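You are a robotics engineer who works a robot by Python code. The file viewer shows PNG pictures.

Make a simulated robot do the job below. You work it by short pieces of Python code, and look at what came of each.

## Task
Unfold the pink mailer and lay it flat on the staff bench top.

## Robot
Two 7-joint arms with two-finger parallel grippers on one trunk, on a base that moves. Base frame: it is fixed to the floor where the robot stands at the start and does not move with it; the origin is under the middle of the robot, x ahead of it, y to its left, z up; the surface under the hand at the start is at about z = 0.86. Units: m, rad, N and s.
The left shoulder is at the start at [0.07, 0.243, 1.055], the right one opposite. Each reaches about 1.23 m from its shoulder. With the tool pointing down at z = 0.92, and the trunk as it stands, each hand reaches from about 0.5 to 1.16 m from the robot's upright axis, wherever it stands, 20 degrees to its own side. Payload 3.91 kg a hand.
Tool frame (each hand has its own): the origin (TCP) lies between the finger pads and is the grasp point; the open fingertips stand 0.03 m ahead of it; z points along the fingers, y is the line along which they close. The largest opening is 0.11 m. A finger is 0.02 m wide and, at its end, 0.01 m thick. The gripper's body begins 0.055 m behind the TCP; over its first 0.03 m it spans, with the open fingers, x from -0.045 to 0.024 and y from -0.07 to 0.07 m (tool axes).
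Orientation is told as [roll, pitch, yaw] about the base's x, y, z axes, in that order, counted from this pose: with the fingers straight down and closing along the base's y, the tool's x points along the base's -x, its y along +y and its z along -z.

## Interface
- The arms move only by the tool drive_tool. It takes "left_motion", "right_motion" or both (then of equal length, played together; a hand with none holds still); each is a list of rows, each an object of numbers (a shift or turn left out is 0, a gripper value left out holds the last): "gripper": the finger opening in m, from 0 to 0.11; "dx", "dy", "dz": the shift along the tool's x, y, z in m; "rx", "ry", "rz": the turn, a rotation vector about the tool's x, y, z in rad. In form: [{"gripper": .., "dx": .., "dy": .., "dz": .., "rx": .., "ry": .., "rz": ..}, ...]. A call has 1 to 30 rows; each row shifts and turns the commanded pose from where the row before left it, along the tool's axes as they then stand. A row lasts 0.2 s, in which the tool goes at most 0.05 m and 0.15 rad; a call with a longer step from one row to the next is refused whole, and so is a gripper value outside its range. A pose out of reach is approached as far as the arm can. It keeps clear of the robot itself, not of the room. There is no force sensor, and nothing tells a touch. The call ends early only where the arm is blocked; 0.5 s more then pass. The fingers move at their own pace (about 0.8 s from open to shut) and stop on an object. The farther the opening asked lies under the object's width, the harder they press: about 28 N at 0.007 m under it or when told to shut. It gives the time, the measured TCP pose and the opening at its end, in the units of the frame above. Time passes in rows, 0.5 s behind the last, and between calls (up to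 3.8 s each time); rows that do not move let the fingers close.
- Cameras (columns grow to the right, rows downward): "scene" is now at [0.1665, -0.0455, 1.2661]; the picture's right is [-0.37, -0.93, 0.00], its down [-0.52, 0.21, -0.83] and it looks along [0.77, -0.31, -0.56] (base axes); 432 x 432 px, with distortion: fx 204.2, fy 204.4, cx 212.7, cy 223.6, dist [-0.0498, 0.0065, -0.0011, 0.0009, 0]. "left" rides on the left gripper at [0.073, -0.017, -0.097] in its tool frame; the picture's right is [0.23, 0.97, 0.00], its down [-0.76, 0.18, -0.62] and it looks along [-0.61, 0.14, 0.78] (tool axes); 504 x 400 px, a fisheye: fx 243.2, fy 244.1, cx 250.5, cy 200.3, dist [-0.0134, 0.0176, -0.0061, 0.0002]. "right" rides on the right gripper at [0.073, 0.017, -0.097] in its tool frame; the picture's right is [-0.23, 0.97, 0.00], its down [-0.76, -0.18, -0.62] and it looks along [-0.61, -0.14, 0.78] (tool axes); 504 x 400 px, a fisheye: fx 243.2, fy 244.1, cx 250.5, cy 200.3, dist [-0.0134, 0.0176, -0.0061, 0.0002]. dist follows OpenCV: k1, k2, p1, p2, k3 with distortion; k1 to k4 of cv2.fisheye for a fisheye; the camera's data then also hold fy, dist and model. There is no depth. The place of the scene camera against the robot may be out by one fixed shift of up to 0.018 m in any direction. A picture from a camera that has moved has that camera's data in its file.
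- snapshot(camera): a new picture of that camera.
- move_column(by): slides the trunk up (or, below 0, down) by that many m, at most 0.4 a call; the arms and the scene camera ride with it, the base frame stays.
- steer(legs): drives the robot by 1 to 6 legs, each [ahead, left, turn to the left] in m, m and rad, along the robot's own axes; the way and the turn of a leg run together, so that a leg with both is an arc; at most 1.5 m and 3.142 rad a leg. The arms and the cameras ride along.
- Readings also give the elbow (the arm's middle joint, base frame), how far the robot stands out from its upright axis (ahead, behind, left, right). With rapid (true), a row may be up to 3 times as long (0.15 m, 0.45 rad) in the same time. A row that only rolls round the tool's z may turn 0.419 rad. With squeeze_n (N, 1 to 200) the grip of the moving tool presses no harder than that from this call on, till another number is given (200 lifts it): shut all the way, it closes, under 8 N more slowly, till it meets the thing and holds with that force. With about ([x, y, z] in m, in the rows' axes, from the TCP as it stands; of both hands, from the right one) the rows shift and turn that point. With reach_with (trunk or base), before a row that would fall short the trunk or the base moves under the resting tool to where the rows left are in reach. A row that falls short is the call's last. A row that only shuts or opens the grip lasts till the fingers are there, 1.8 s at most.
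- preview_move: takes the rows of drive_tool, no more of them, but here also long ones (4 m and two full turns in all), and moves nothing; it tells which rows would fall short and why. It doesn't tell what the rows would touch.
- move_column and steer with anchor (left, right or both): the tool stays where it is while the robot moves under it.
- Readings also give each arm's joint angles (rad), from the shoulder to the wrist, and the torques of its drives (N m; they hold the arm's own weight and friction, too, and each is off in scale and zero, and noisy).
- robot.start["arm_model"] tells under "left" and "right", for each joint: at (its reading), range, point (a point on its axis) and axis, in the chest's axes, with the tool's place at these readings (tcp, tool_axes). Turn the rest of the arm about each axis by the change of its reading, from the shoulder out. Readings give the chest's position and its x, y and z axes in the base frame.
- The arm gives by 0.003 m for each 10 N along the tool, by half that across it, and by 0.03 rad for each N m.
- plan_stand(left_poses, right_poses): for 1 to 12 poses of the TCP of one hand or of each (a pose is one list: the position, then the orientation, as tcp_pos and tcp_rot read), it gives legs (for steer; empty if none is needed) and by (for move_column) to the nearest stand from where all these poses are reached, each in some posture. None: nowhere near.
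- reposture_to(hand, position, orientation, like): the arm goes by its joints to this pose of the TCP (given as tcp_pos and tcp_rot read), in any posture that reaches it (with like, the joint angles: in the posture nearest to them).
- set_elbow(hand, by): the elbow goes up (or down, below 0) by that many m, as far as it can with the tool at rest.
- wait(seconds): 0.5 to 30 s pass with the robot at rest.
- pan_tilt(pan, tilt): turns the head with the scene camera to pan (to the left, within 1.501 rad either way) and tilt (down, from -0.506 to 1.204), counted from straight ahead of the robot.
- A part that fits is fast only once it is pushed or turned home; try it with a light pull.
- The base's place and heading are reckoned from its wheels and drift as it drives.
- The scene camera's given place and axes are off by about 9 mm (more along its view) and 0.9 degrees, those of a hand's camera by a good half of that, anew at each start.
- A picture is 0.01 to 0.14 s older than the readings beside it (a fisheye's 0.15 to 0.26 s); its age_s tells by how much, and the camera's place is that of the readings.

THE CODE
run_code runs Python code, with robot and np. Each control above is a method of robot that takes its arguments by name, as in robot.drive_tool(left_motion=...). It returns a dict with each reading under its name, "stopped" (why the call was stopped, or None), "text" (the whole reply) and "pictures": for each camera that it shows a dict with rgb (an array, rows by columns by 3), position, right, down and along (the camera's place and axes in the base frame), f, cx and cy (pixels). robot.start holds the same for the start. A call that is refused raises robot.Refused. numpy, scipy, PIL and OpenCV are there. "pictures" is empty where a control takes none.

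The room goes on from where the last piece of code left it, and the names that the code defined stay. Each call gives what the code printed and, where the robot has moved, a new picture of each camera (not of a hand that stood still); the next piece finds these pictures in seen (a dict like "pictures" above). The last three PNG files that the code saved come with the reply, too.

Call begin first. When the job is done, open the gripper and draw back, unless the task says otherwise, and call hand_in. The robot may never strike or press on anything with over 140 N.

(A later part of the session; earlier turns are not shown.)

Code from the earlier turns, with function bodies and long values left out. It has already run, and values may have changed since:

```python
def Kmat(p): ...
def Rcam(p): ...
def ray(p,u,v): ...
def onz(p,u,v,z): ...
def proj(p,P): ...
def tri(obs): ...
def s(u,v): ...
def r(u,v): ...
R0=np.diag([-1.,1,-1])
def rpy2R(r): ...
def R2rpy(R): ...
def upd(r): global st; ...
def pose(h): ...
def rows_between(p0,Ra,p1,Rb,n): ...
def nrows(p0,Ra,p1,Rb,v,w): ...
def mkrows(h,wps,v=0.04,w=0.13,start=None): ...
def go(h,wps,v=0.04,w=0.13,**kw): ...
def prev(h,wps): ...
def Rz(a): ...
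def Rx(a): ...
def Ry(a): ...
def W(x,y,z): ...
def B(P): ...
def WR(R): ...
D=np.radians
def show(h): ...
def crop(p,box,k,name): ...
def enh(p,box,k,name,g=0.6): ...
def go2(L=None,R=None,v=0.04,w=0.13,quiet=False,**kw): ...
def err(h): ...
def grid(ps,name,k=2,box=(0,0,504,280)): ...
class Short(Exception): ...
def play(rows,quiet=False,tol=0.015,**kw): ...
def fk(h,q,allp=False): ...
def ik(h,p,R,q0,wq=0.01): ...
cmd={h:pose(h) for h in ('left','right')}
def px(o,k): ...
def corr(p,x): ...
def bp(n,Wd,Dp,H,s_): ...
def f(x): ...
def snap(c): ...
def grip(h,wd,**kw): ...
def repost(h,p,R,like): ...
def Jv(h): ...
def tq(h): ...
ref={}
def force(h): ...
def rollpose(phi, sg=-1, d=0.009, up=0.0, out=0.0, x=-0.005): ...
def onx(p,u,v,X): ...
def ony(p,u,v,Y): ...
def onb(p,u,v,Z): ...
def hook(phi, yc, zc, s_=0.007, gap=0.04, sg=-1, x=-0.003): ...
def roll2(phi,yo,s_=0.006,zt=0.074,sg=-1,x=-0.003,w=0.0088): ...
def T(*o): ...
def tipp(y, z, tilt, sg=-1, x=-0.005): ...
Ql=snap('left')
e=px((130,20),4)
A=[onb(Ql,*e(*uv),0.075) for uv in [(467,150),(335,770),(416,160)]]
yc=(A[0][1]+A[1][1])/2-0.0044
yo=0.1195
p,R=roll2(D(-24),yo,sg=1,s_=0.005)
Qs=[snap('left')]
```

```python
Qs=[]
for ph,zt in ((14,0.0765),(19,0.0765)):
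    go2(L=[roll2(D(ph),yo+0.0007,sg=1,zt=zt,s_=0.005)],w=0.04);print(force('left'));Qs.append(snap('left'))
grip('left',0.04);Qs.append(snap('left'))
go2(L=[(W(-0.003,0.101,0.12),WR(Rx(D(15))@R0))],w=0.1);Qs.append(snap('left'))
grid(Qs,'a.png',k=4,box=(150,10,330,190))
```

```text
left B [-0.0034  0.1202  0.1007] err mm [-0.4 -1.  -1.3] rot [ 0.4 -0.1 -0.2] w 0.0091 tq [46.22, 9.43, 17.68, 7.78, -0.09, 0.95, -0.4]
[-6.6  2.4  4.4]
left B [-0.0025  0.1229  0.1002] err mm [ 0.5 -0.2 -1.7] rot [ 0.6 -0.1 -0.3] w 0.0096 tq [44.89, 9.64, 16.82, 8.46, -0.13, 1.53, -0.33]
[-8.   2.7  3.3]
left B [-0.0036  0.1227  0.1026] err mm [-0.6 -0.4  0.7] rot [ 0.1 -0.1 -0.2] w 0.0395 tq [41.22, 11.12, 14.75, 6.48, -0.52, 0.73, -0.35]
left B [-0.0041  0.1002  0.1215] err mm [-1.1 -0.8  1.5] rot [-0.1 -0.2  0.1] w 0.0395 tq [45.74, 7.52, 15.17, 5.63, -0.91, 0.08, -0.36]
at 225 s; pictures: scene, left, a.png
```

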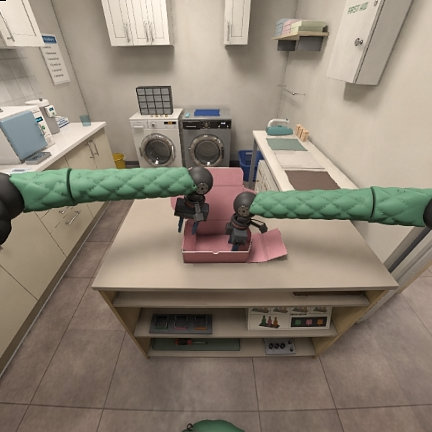

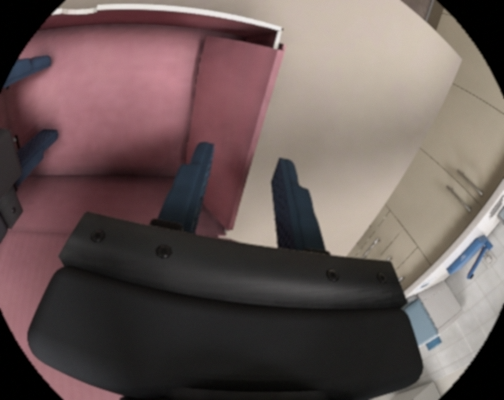

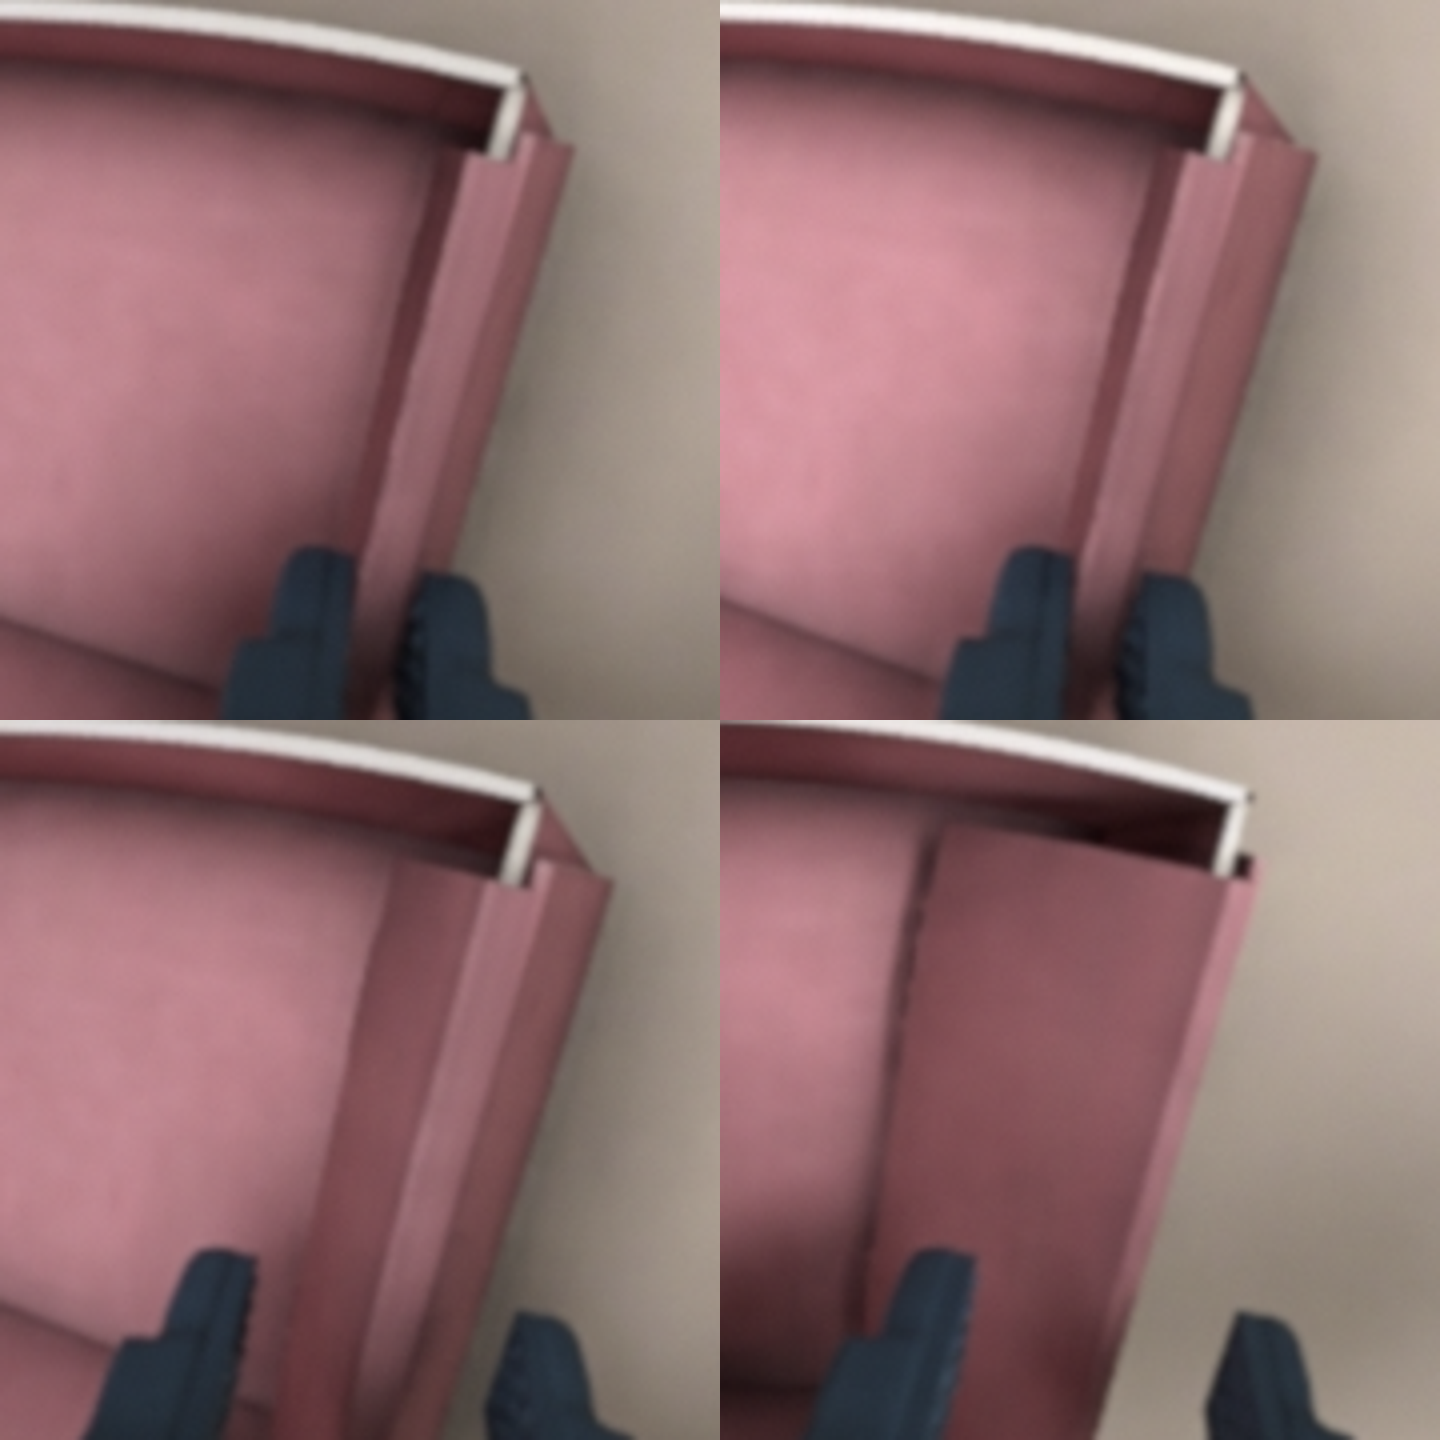

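```python
hk=lambda ph,y,z: hook(D(ph),y,z,s_=0.005,sg=1)
go2(L=[hk(34,0.103,0.093)],w=0.1)
go2(L=[hk(34,0.106,0.0785)],v=0.006)
Ss=[]
for ph,y,z in [(34,0.114,0.0785),(36,0.119,0.0788),(44,0.1215,0.0797),(52,0.1233,0.0805),(60,0.125,0.0812),(66,0.129,0.0805),(70,0.134,0.080)]:
    go2(L=[hk(ph,y,z)],w=0.04,v=0.003);Ss.append(snap('scene'))
    if np.linalg.norm(pose('left')[0]-cmd['left'][0])>0.008: break
grid([Ss[i] for i in (1,3,-2,-1)],'b.png',k=7,box=(135,195,235,275))
```

```text
left B [-0.0033  0.1329  0.1021] err mm [-0.3 -0.6 -0.4] rot [-0.   0.1  0.1] w 0.0395 tq [39.33, 13.36, 14.83, 8.49, -0.45, 0.73, -0.4]
left B [-0.0018  0.1356  0.0877] err mm [ 1.2 -0.9 -0.3] rot [-0.   0.1  0.1] w 0.0395 tq [39.38, 13.55, 14.78, 9.22, -0.47, 0.88, -0.3]
left B [-0.0021  0.142   0.0886] err mm [ 0.9 -2.5  0.6] rot [-0.1  0.2  0.1] w 0.0399 tq [39.03, 15.64, 14.61, 6.89, -0.68, 0.27, -0.36]
left B [-0.0036  0.1435  0.0874] err mm [-0.6 -6.4  0.1] rot [-0.3  0.3 -0.2] w 0.0413 tq [36.83, 21.11, 13.87, 3.23, -1.86, -1.16, -0.25]
left B [-0.0035  0.147   0.0837] err mm [-0.5 -6.2 -0.1] rot [-0.3  0.1 -0. ] w 0.0417 tq [35.32, 22.67, 13.49, 2.29, -2.22, -0.88, -0.33]
left B [-0.0037  0.1503  0.0809] err mm [-0.7 -5.1  0.8] rot [-0.4  0.2  0. ] w 0.0413 tq [34.91, 22.75, 13.1, 4.14, -1.76, -0.46, -0.26]
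left B [-0.0034  0.1531  0.0793] err mm [-0.4 -3.6  2.9] rot [-0.5  0.1 -0.1] w 0.0405 tq [33.53, 21.2, 12.14, 6.33, -1.35, 0.26, -0.32]
left B [-0.0037  0.159   0.0744] err mm [-0.7 -1.   2. ] rot [-0.6  0.1  0. ] w 0.0412 tq [30.49, 22.0, 11.19, 8.5, -1.4, -0.25, -0.29]
left B [-0.0032  0.1633  0.0719] err mm [-0.2 -1.1  2.1] rot [-0.5  0.2  0.1] w 0.0412 tq [28.71, 20.88, 10.19, 8.72, -1.6, 0.15, -0.38]
at 236 s; pictures: scene, left, b.png
```

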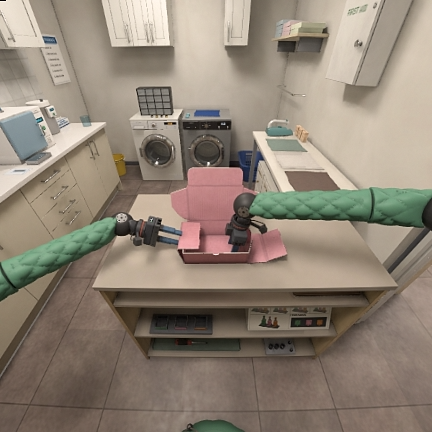

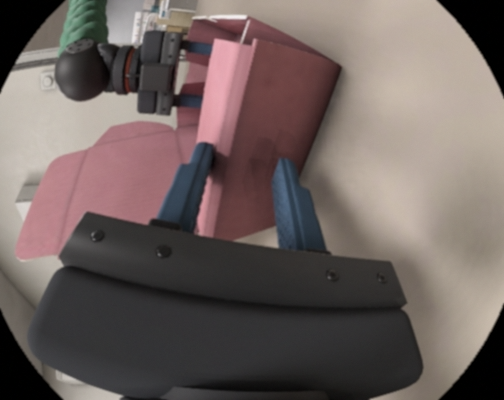

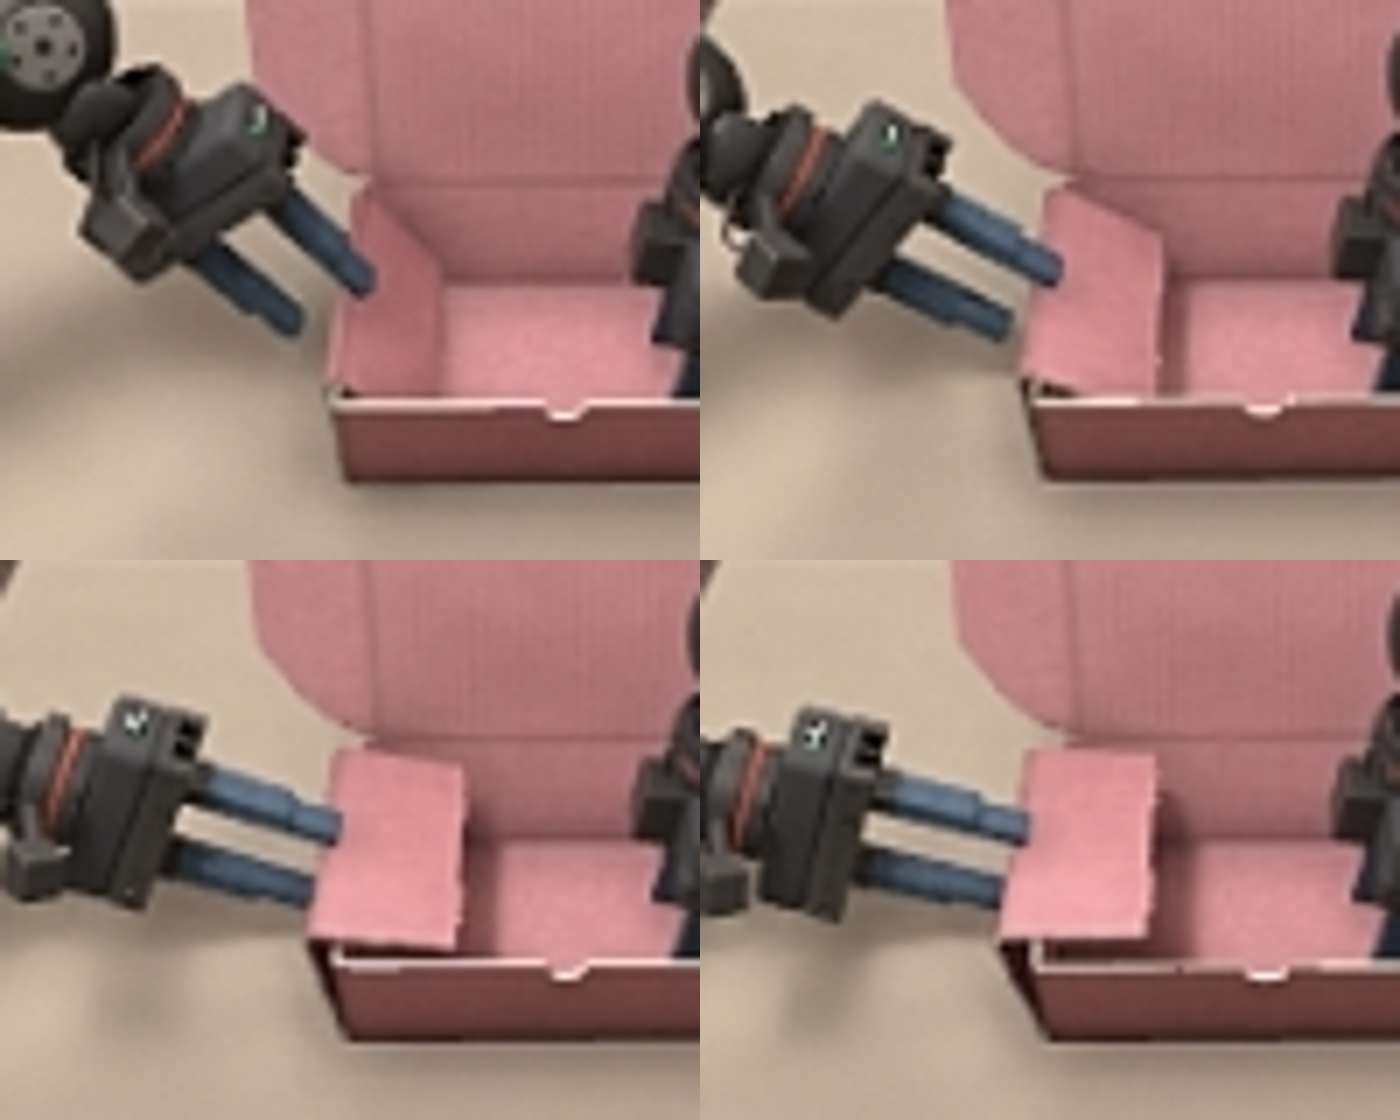

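```python
p,R=cmd['left']
go2(L=[(p+[0,0,0.02],None)],v=0.008)
go2(L=[(W(-0.02,0.165,0.14),None),(W(-0.02,0.12,0.2),WR(R0))]);Q=snap('left')
go2(L=[tipp(0.085,0.135,0,sg=1,x=-0.015)+(0.016,)]);Q2=snap('left')
crop(Q,(120,20,320,220),4,'a.png');crop(Q2,(60,0,460,260),3,'b.png')
```

```text
left B [-0.0043  0.1626  0.0894] err mm [-1.3 -1.7 -0.4] rot [-0.1  0.2  0. ] w 0.0396 tq [35.2, 20.03, 13.77, 11.81, -0.05, 0.51, -0.3]
left B [-0.0204  0.1183  0.2012] err mm [-0.4 -1.7  1.2] rot [-0.1 -0.2  0.1] w 0.0396 tq [42.4, 8.03, 15.0, 4.38, -0.79, 0.33, -0.36]
left B [-0.0149  0.084   0.1645] err mm [ 0.1 -1.  -0.5] rot [-0.3 -0.1 -0.1] w 0.0158 tq [45.39, 7.47, 15.03, 4.3, -0.79, 0.14, -0.32]
at 243 s; pictures: scene, left, a.png, b.png
```

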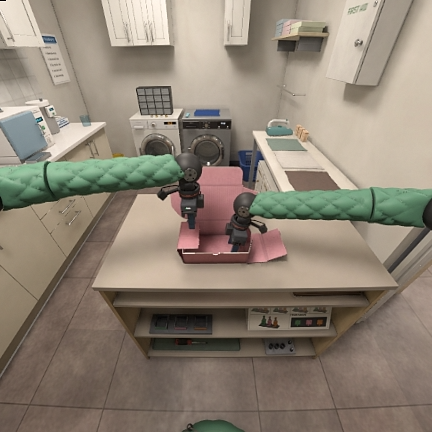

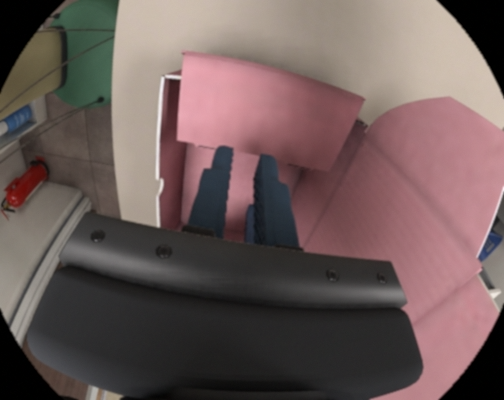

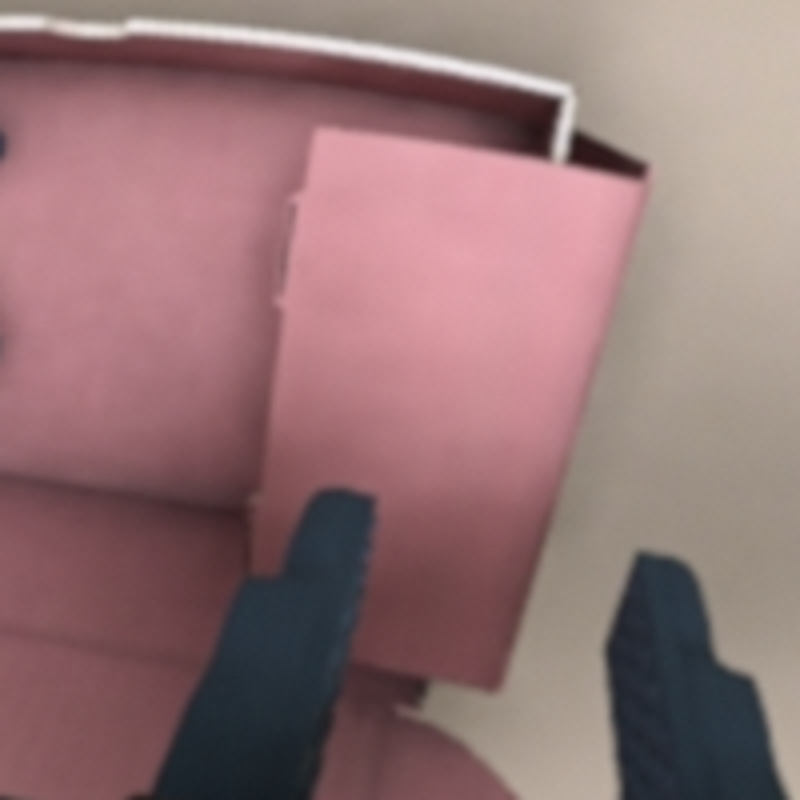

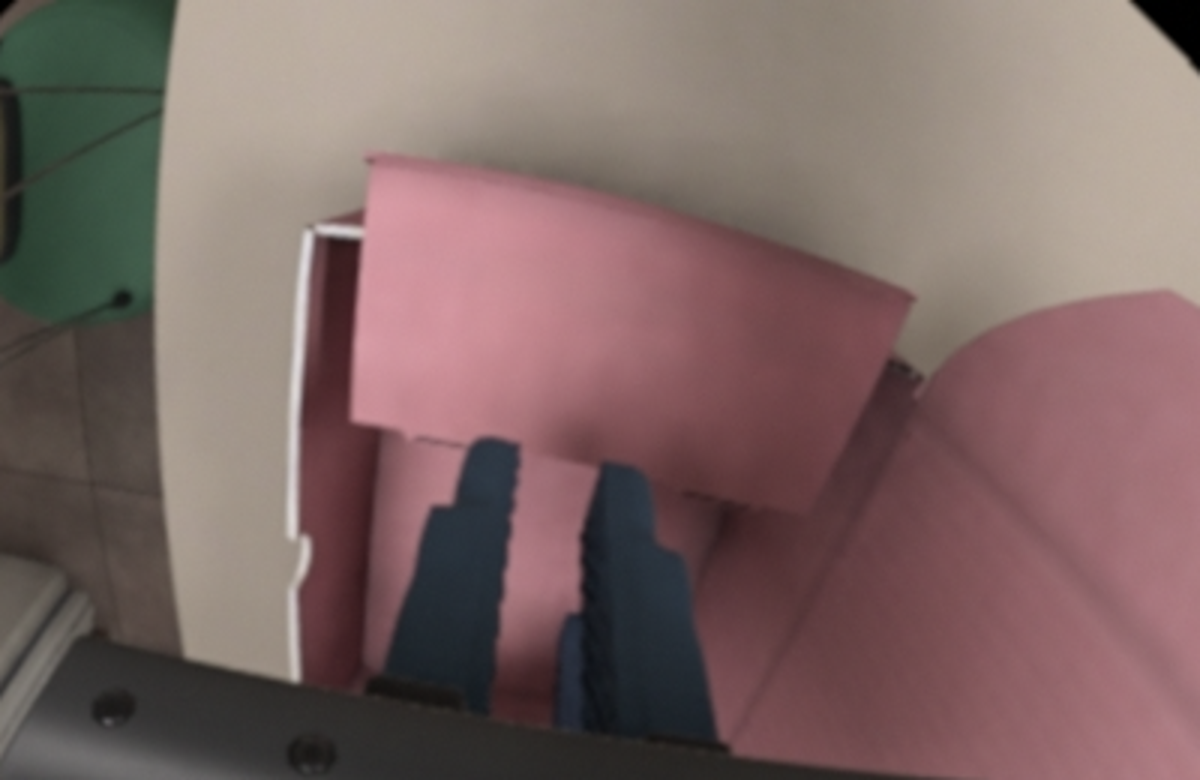

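```python
e1=px((120,20),4);e2=px((60,0),3)
E=T((Q,*e1(314,128)),(Q2,*e2(351,420)));print('free front',E)
print('hinge front',T((Q,*e1(643,182)),(Q2,*e2(372,165))))
print('front wall top',T((Q,*e1(573,90)),(Q2,*e2(308,228))))
ye=E[0][1]
assert 0.055<ye<0.075
go2(L=[tipp(0.046,0.115,D(-6),sg=1)])
go2(L=[tipp(0.048,0.056,D(-8),sg=1)],v=0.02)
Ss=[snap('scene')]
for y,z,t in [(0.066,0.058,-20),(0.085,0.072,-28),(0.104,0.09,-35)]:
    go2(L=[tipp(y,z,D(t),sg=1)],v=0.006,w=0.06);Ss.append(snap('scene'))
    if np.linalg.norm(pose('left')[0]-cmd['left'][0])>0.007: break
grid(Ss,'b.png',k=6,box=(140,175,260,275))
```

```text
free front (array([-0.0713,  0.0637,  0.0796]), [0.0004, 0.0004])
hinge front (array([-0.0743,  0.1369,  0.0781]), [0.0007, 0.0007])
front wall top (array([-0.0907,  0.1169,  0.0734]), [0.0006, 0.0006])
left B [-0.0057  0.0398  0.1443] err mm [-0.7 -3.  -0.5] rot [-0.4  0.1  0.1] w 0.0158 tq [46.89, 7.68, 14.74, 4.78, -1.01, 0.14, -0.34]
left B [-0.0055  0.0414  0.086 ] err mm [-0.5 -2.4  0.3] rot [-0.   0.3  0. ] w 0.0158 tq [46.76, 7.24, 15.01, 5.9, -0.93, 0.15, -0.35]
left B [-0.0066  0.0524  0.0864] err mm [-1.6 -3.3  0.2] rot [ 0.2 -0.2  0.1] w 0.0158 tq [48.38, 8.24, 15.45, 3.65, -0.9, -0.21, -0.47]
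left B [-0.0057  0.0696  0.098 ] err mm [-0.7 -1.3 -0.5] rot [ 0.1 -0.1 -0. ] w 0.0158 tq [47.92, 7.16, 14.17, 2.79, -1.04, -0.33, -0.32]
left B [-0.0051  0.0847  0.1136] err mm [-0.1 -2.1 -1. ] rot [-0.1  0.1 -0.1] w 0.0158 tq [49.75, 7.4, 13.68, 1.51, -1.0, -0.56, -0.38]
at 250 s; pictures: scene, left, b.png
```

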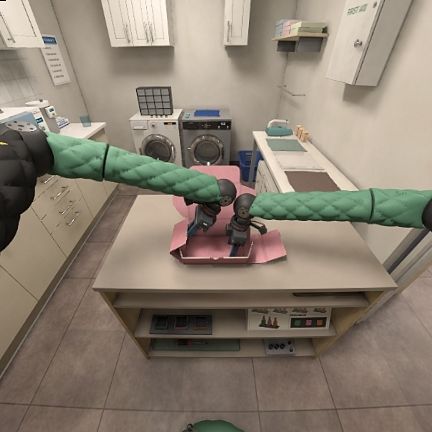

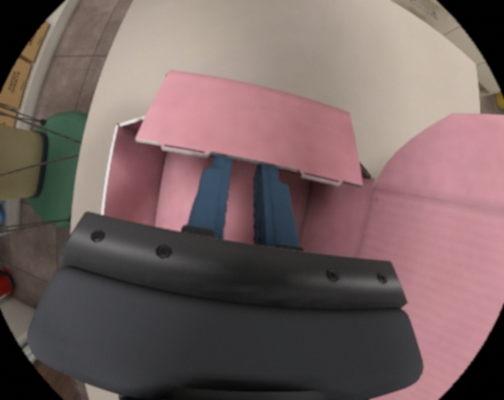

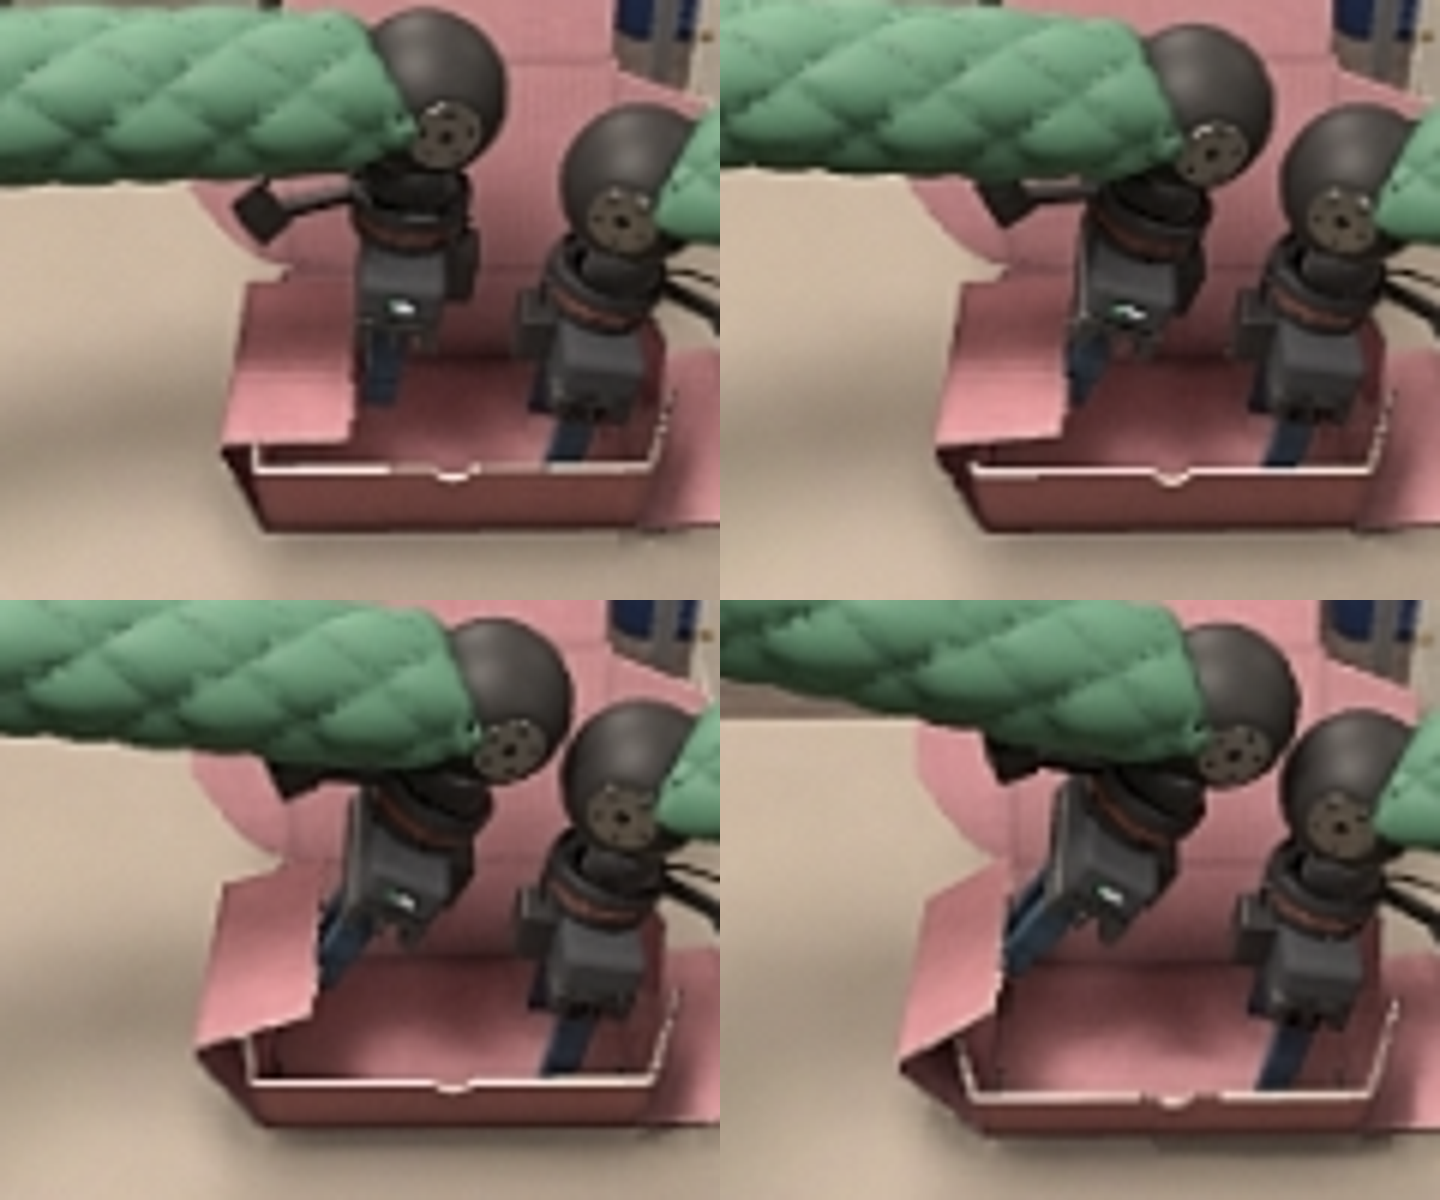

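```python
Ss=[]
for y,z,t in [(0.133,0.094,-33),(0.163,0.078,-26),(0.193,0.058,-16),(0.220,0.038,-8),(0.24,0.01,0)]:
    go2(L=[tipp(y,z,D(t),x=-0.003,sg=1)],v=0.008,w=0.06);Ss.append(snap('scene'))
    if np.linalg.norm(pose('left')[0]-cmd['left'][0])>0.007: break
ref['left']=tq('left')
go2(L=[tipp(0.24,-0.001,0,x=-0.003,sg=1)],v=0.003);print(force('left'))
go2(L=[tipp(0.24,0.006,0,x=-0.003,sg=1),tipp(0.208,0.008,0,x=-0.003,sg=1),tipp(0.203,-0.001,0,x=-0.003,sg=1)],v=0.008);print(force('left'))
Ss.append(snap('scene'))
grid([Ss[i] for i in (0,2,3,-1)],'b.png',k=6,box=(130,175,250,275))
```

```text
left B [-0.0021  0.1161  0.1203] err mm [ 0.9 -0.6  1.1] rot [-0.2  0.3 -0. ] w 0.0158 tq [47.54, 6.53, 13.49, 2.03, -1.14, -0.52, -0.37]
left B [-0.0017  0.1476  0.1058] err mm [ 1.3 -2.2  0.8] rot [-0.2 -0.1  0.2] w 0.0158 tq [46.43, 5.97, 13.09, 2.1, -0.99, -0.38, -0.36]
left B [-0.0023  0.1836  0.0865] err mm [ 0.7 -1.2 -0.3] rot [-0.3 -0.   0.2] w 0.0158 tq [44.32, 6.18, 13.79, 2.96, -0.94, -0.31, -0.41]
left B [-0.0035  0.2147  0.0692] err mm [-0.5 -1.1  1.5] rot [-0.1 -0.3  0.1] w 0.0158 tq [41.7, 6.75, 13.08, 4.41, -1.04, -0.14, -0.32]
left B [-0.0044  0.2388  0.0392] err mm [-1.4 -1.2 -0.8] rot [-0.1  0.2  0.1] w 0.0158 tq [41.13, 7.41, 13.84, 5.04, -0.99, 0.16, -0.31]
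left B [-0.0029  0.2395  0.0335] err mm [ 0.1 -0.5  4.5] rot [0.1 0.1 0.1] w 0.0157 tq [36.87, 7.1, 12.36, 3.08, -1.62, 1.1, -0.32]
[ 4.6 -1.3 -8.2]
left B [-0.0028  0.2053  0.0347] err mm [0.2 2.3 5.7] rot [0.3 0.1 0.1] w 0.0158 tq [35.25, 3.29, 11.98, 5.52, -0.32, 2.15, -0.32]
[  2.7  -7.1 -10. ]
at 260 s; pictures: scene, left, b.png
```

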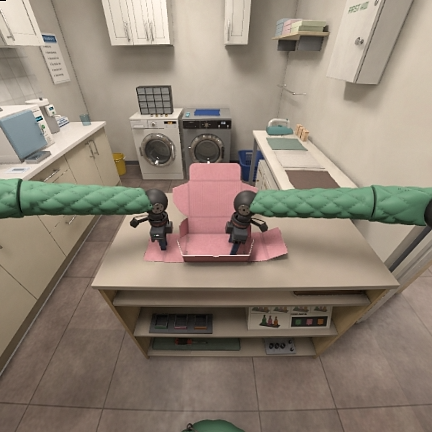

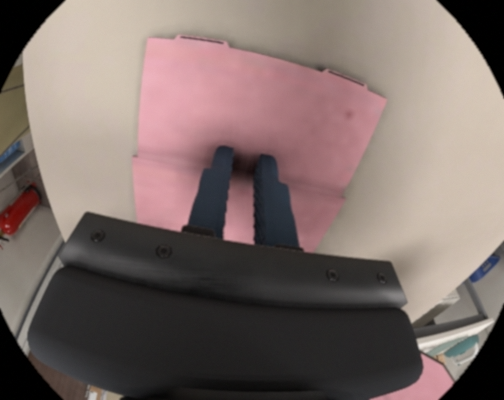

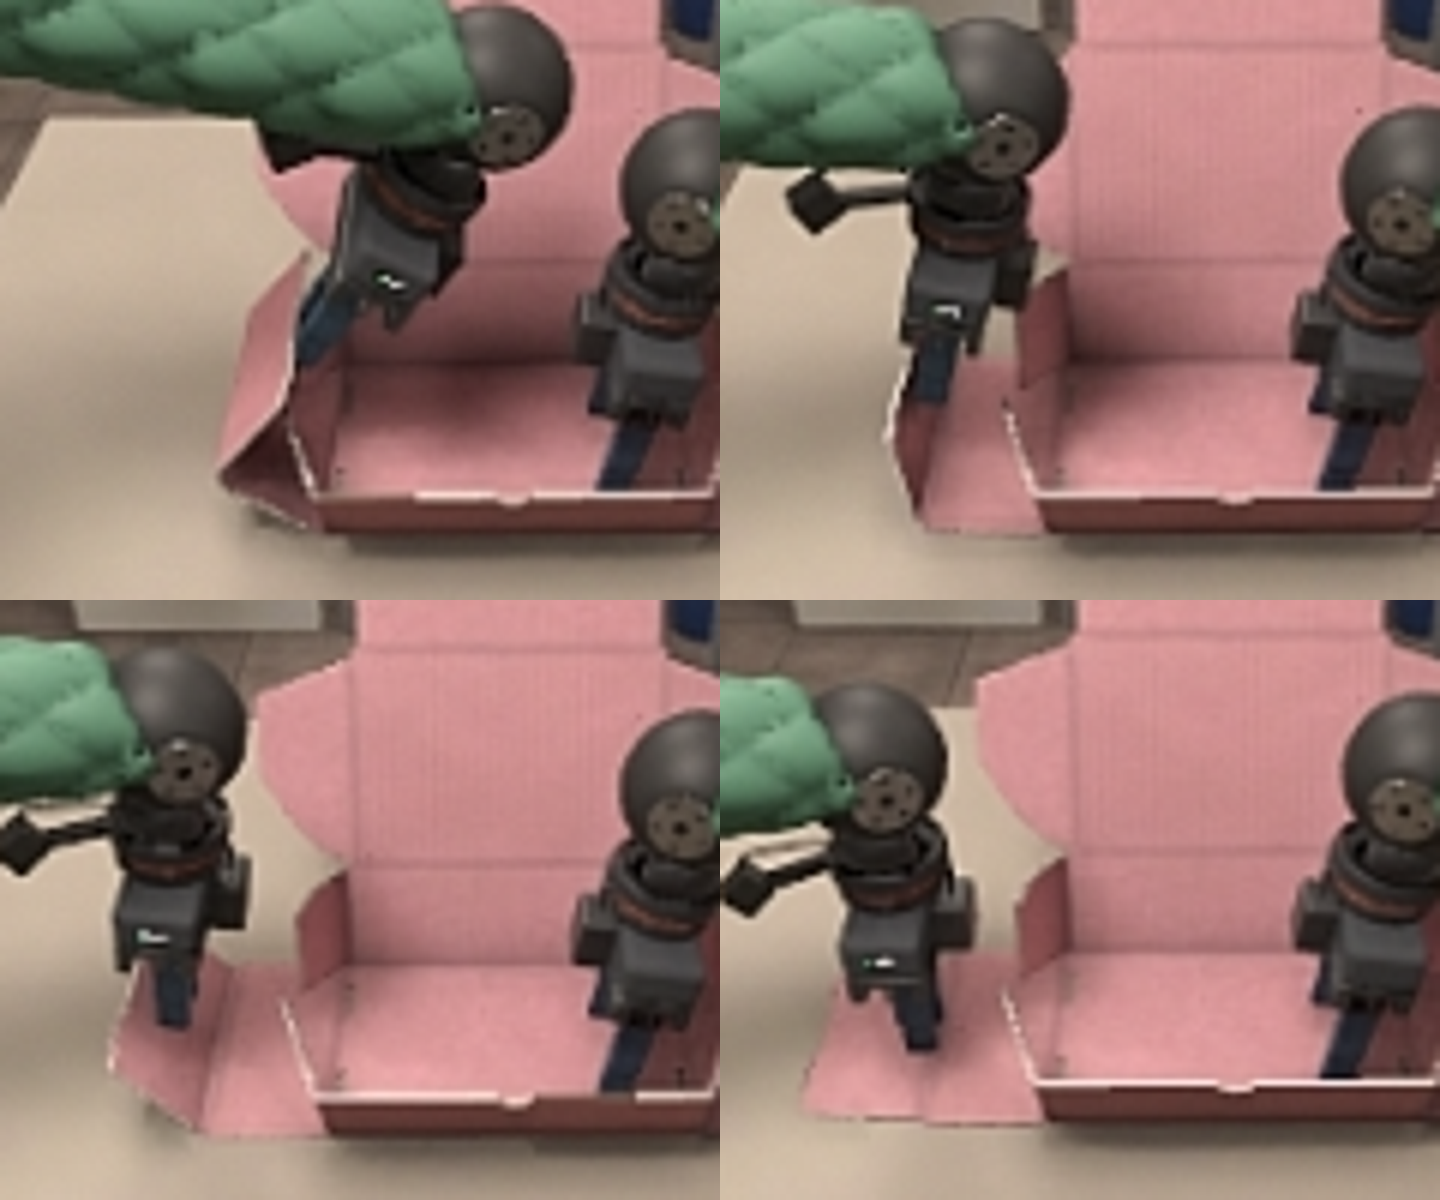

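```python
import datetime;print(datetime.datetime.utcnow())
go2(L=[tipp(0.205,0.008,0,x=-0.003,sg=1),tipp(0.2,0.06,0,x=-0.003,sg=1)],v=0.015);robot.wait(seconds=1);Qa=snap('left')
go2(L=[tipp(0.215,0.008,0,x=-0.003,sg=1)],v=0.015)
go2(L=[tipp(0.215,-0.004,0,x=-0.003,sg=1)],v=0.004)
robot.wait(seconds=30)
go2(L=[tipp(0.215,0.008,0,x=-0.003,sg=1),tipp(0.2,0.06,0,x=-0.003,sg=1)],v=0.015);robot.wait(seconds=1);Qb=snap('left')
grid([Qa,Qb],'a.png',k=2,box=(60,0,460,260))
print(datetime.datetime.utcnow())
```

```text
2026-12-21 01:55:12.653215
left B [-0.0039  0.1993  0.0903] err mm [-0.9 -0.7  0.3] rot [-0.1  0.1 -0.1] w 0.0158 tq [41.96, 5.97, 14.51, 3.84, -0.78, 0.24, -0.37]
left B [-0.0036  0.2134  0.0383] err mm [-0.6 -1.6  0.3] rot [-0.1  0.1 -0.1] w 0.0158 tq [41.83, 7.02, 14.3, 5.03, -0.83, 0.24, -0.33]
left B [-0.0025  0.2134  0.0331] err mm [ 0.5 -1.6  7.1] rot [0.1 0.  0.1] w 0.0158 tq [31.77, 7.6, 7.81, 2.37, -1.33, 0.48, -0.32]
left B [-0.0033  0.1988  0.0903] err mm [-0.3 -1.2  0.3] rot [0.1 0.1 0.1] w 0.0158 tq [42.21, 7.25, 14.35, 4.31, -0.74, 0.22, -0.36]
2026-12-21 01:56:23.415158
at 298 s; pictures: scene, left, a.png
```

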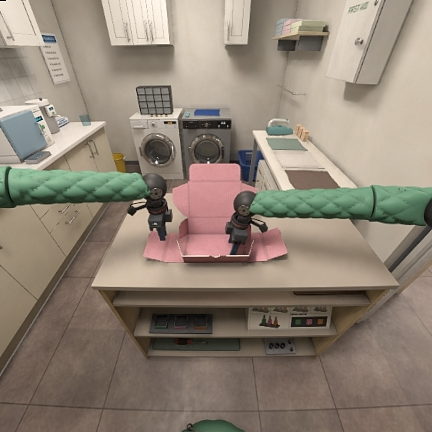

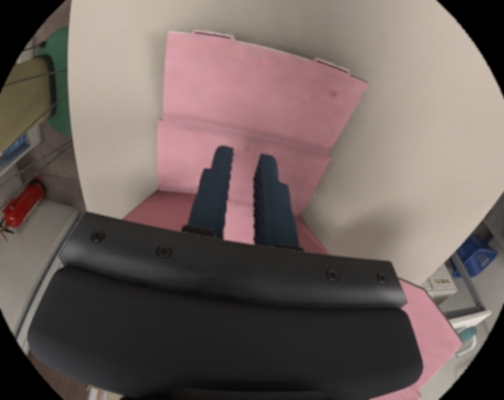

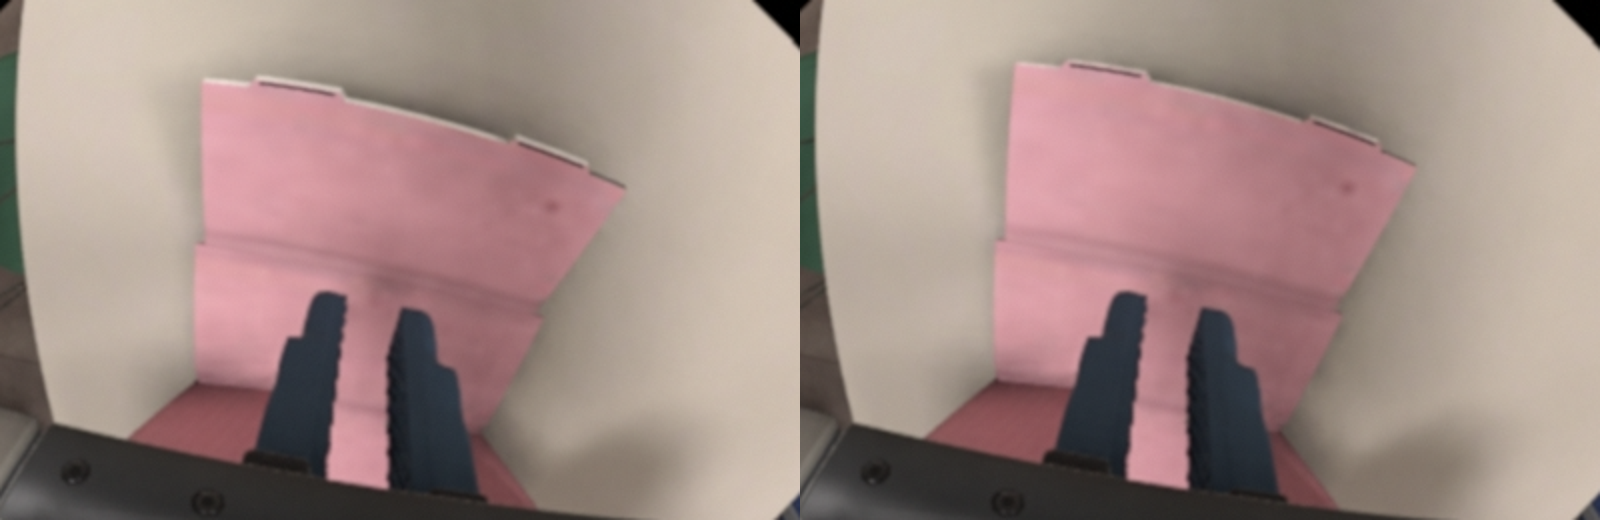

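```python
def height(p,a,b,Lw):
    o=B(p['position']);d=np.linalg.norm(onb(p,*a,0)-onb(p,*b,0));z=o[2]*(1-Lw/d);return z,onb(p,*a,z),onb(p,*b,z)
e=px((60,0),2)
print('edge',height(Qa,e(203,80),e(627,187),0.141));print('edge',height(Qb,e(1016-800,63),e(1417-800,165),0.141))
print('hinge',height(Qa,e(196,244),e(545,317),0.154));print('hinge',height(Qb,e(996-800,241),e(1342-800,315),0.154))
robot.wait(seconds=15);Qc=snap('left')
grid([Qb,Qc],'a.png',k=2,box=(60,0,460,260))
```

```text
edge (np.float64(0.03950921895898575), array([-0.0712,  0.2651,  0.0395]), array([0.0698, 0.2654, 0.0395]))
edge (np.float64(0.02722552145175753), array([-0.0701,  0.2714,  0.0272]), array([0.0709, 0.2716, 0.0272]))
hinge (np.float64(0.00922461951171719), array([-0.0777,  0.1949,  0.0092]), array([0.0763, 0.1951, 0.0092]))
hinge (np.float64(0.00692879395000753), array([-0.077 ,  0.1964,  0.0069]), array([0.077 , 0.1957, 0.0069]))
at 313 s; pictures: scene, a.png
```

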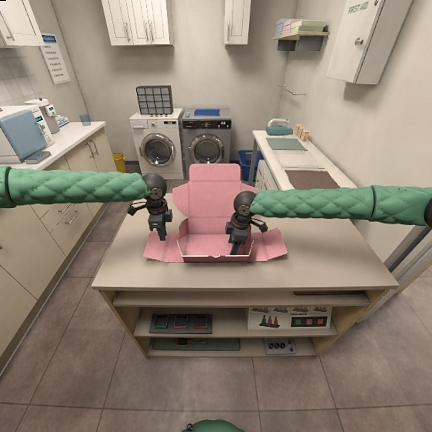

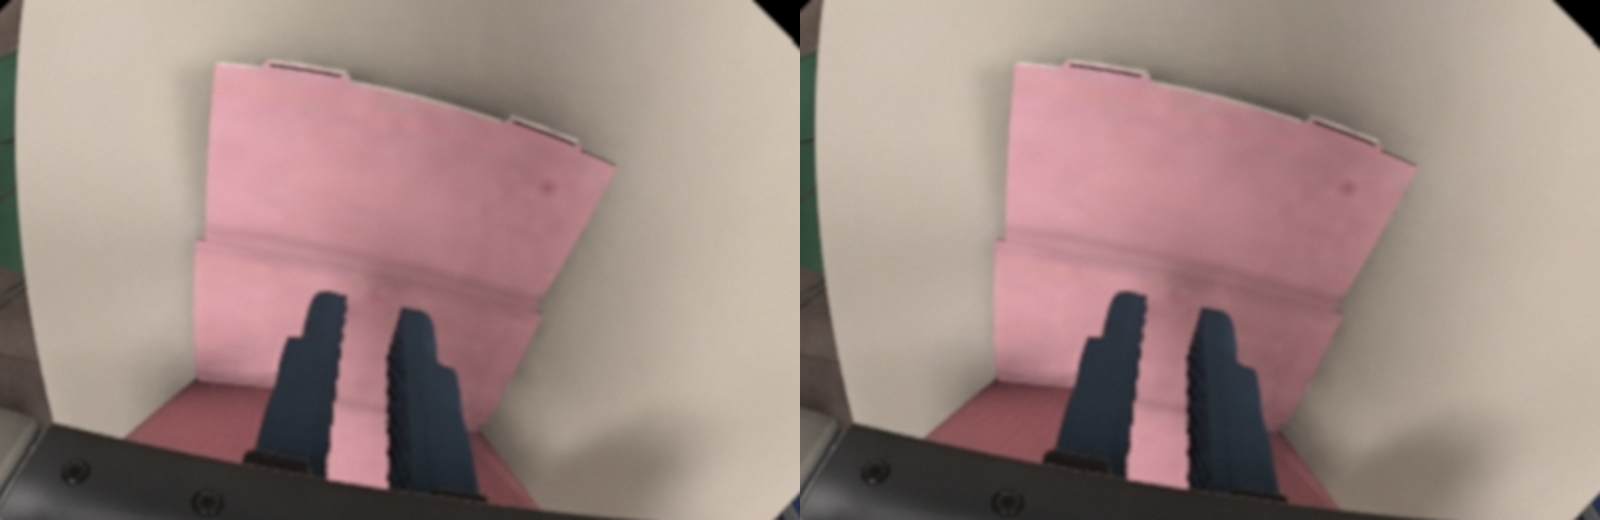

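```python
go2(L=[tipp(0.225,0.008,0,x=-0.003,sg=1)],v=0.015)
go2(L=[tipp(0.225,-0.003,0,x=-0.003,sg=1)],v=0.004)
robot.wait(seconds=30);robot.wait(seconds=30)
go2(L=[tipp(0.225,0.008,0,x=-0.003,sg=1),tipp(0.2,0.06,0,x=-0.003,sg=1)],v=0.015);robot.wait(seconds=1);Qd=snap('left')
grid([Qc,Qd],'a.png',k=2,box=(60,0,460,260))
```

```text
left B [-0.0033  0.2245  0.0387] err mm [-0.3 -0.5  0.7] rot [ 0.  -0.1  0.1] w 0.0157 tq [40.43, 7.9, 13.7, 5.02, -0.79, 0.22, -0.36]
left B [-0.0044  0.2247  0.0323] err mm [-1.4 -0.3  5.3] rot [ 0.1 -0.1  0.1] w 0.0157 tq [34.53, 5.67, 10.67, 3.12, -1.44, 1.32, -0.38]
left B [-0.0041  0.199   0.0894] err mm [-1.1 -1.  -0.6] rot [ 0.  -0.1  0.1] w 0.0158 tq [42.42, 7.06, 13.91, 3.87, -0.81, 0.19, -0.36]
at 377 s; pictures: scene, a.png
```

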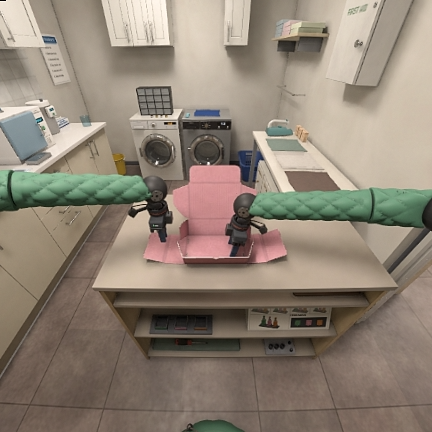

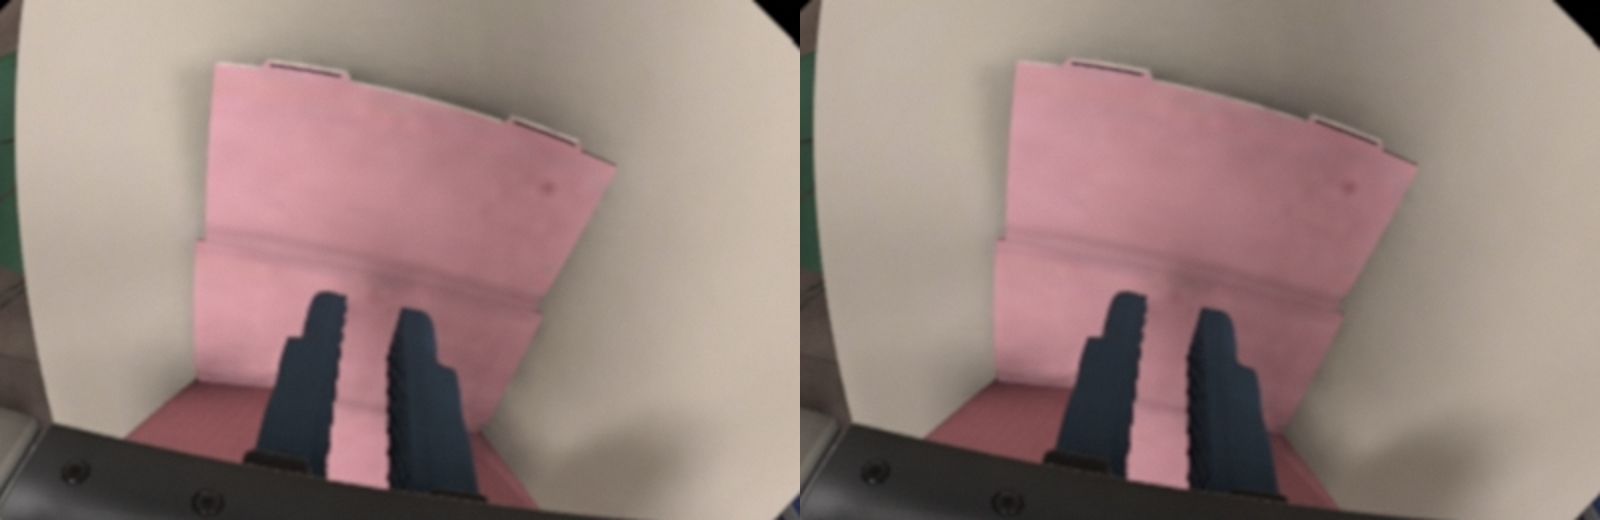

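```python
go2(L=[tipp(0.203,0.008,0,x=-0.003,sg=1)],v=0.015)
ref['left']=tq('left')
go2(L=[tipp(0.203,-0.012,0,x=-0.003,sg=1)],v=0.004);print(force('left'))
robot.wait(seconds=3);Qp=snap('left')
go2(L=[tipp(0.203,0.008,0,x=-0.003,sg=1),tipp(0.2,0.06,0,x=-0.003,sg=1)],v=0.015);robot.wait(seconds=1);Qe=snap('left')
grid([Qp,Qe],'a.png',k=2,box=(60,0,460,260))
```

```text
left B [-0.0026  0.2027  0.037 ] err mm [ 0.4 -0.3 -1. ] rot [ 0.  -0.1  0.1] w 0.0157 tq [43.0, 7.88, 13.95, 5.55, -0.96, 0.27, -0.31]
left B [-0.0036  0.2023  0.0334] err mm [-0.6 -0.7 15.4] rot [ 0.  -0.1  0.1] w 0.0159 tq [20.06, 5.66, 2.62, 1.41, -1.64, 2.07, -0.31]
Traceback (most recent call last):
  File "code52", line 4, in <module>
    go2(L=[tipp(0.203,-0.012,0,x=-0.003,sg=1)],v=0.004);print(force('left'))
    ~~~^^^^^^^^^^^^^^^^^^^^^^^^^^^^^^^^^^^^^^^^^^^^^^^^
  File "code8", line 9, in go2
    return play(rows,quiet,**kw)
  File "code10", line 21, in play
    err(h); cmd[h]=pose(h); raise Short('off track')
                            ^^^^^^^^^^^^^^^^^^^^^^^^
Short: off track
at 380 s; pictures: scene, left
```

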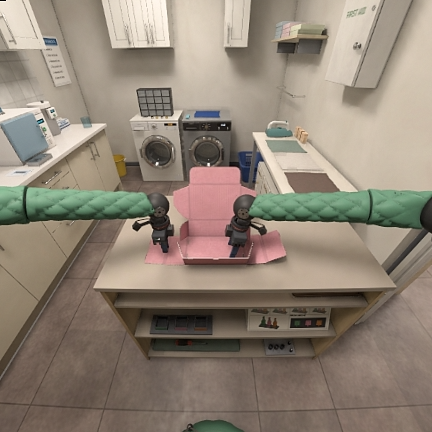

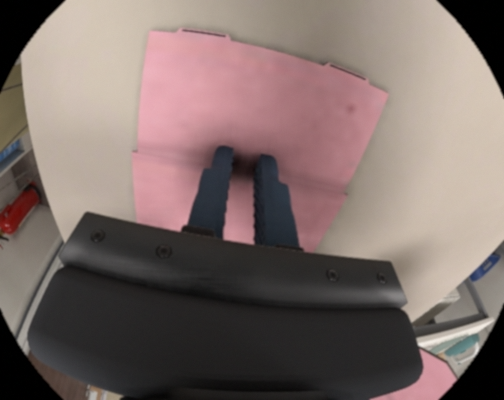

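```python
cmd['left']=tipp(0.203,-0.012,0,x=-0.003,sg=1);print(force('left'))
Qp=snap('left')
go2(L=[tipp(0.203,0.008,0,x=-0.003,sg=1),tipp(0.2,0.06,0,x=-0.003,sg=1)],v=0.015);robot.wait(seconds=1);Qe=snap('left')
grid([Qd,Qe],'a.png',k=2,box=(60,0,460,260))
```

```text
[  8.6  -6.  -36.6]
left B [-0.0028  0.1989  0.0888] err mm [ 0.2 -1.1 -1.2] rot [ 0.  -0.1  0.1] w 0.0158 tq [42.89, 7.55, 14.1, 4.36, -0.71, 0.11, -0.39]
at 383 s; pictures: scene, left, a.png
```

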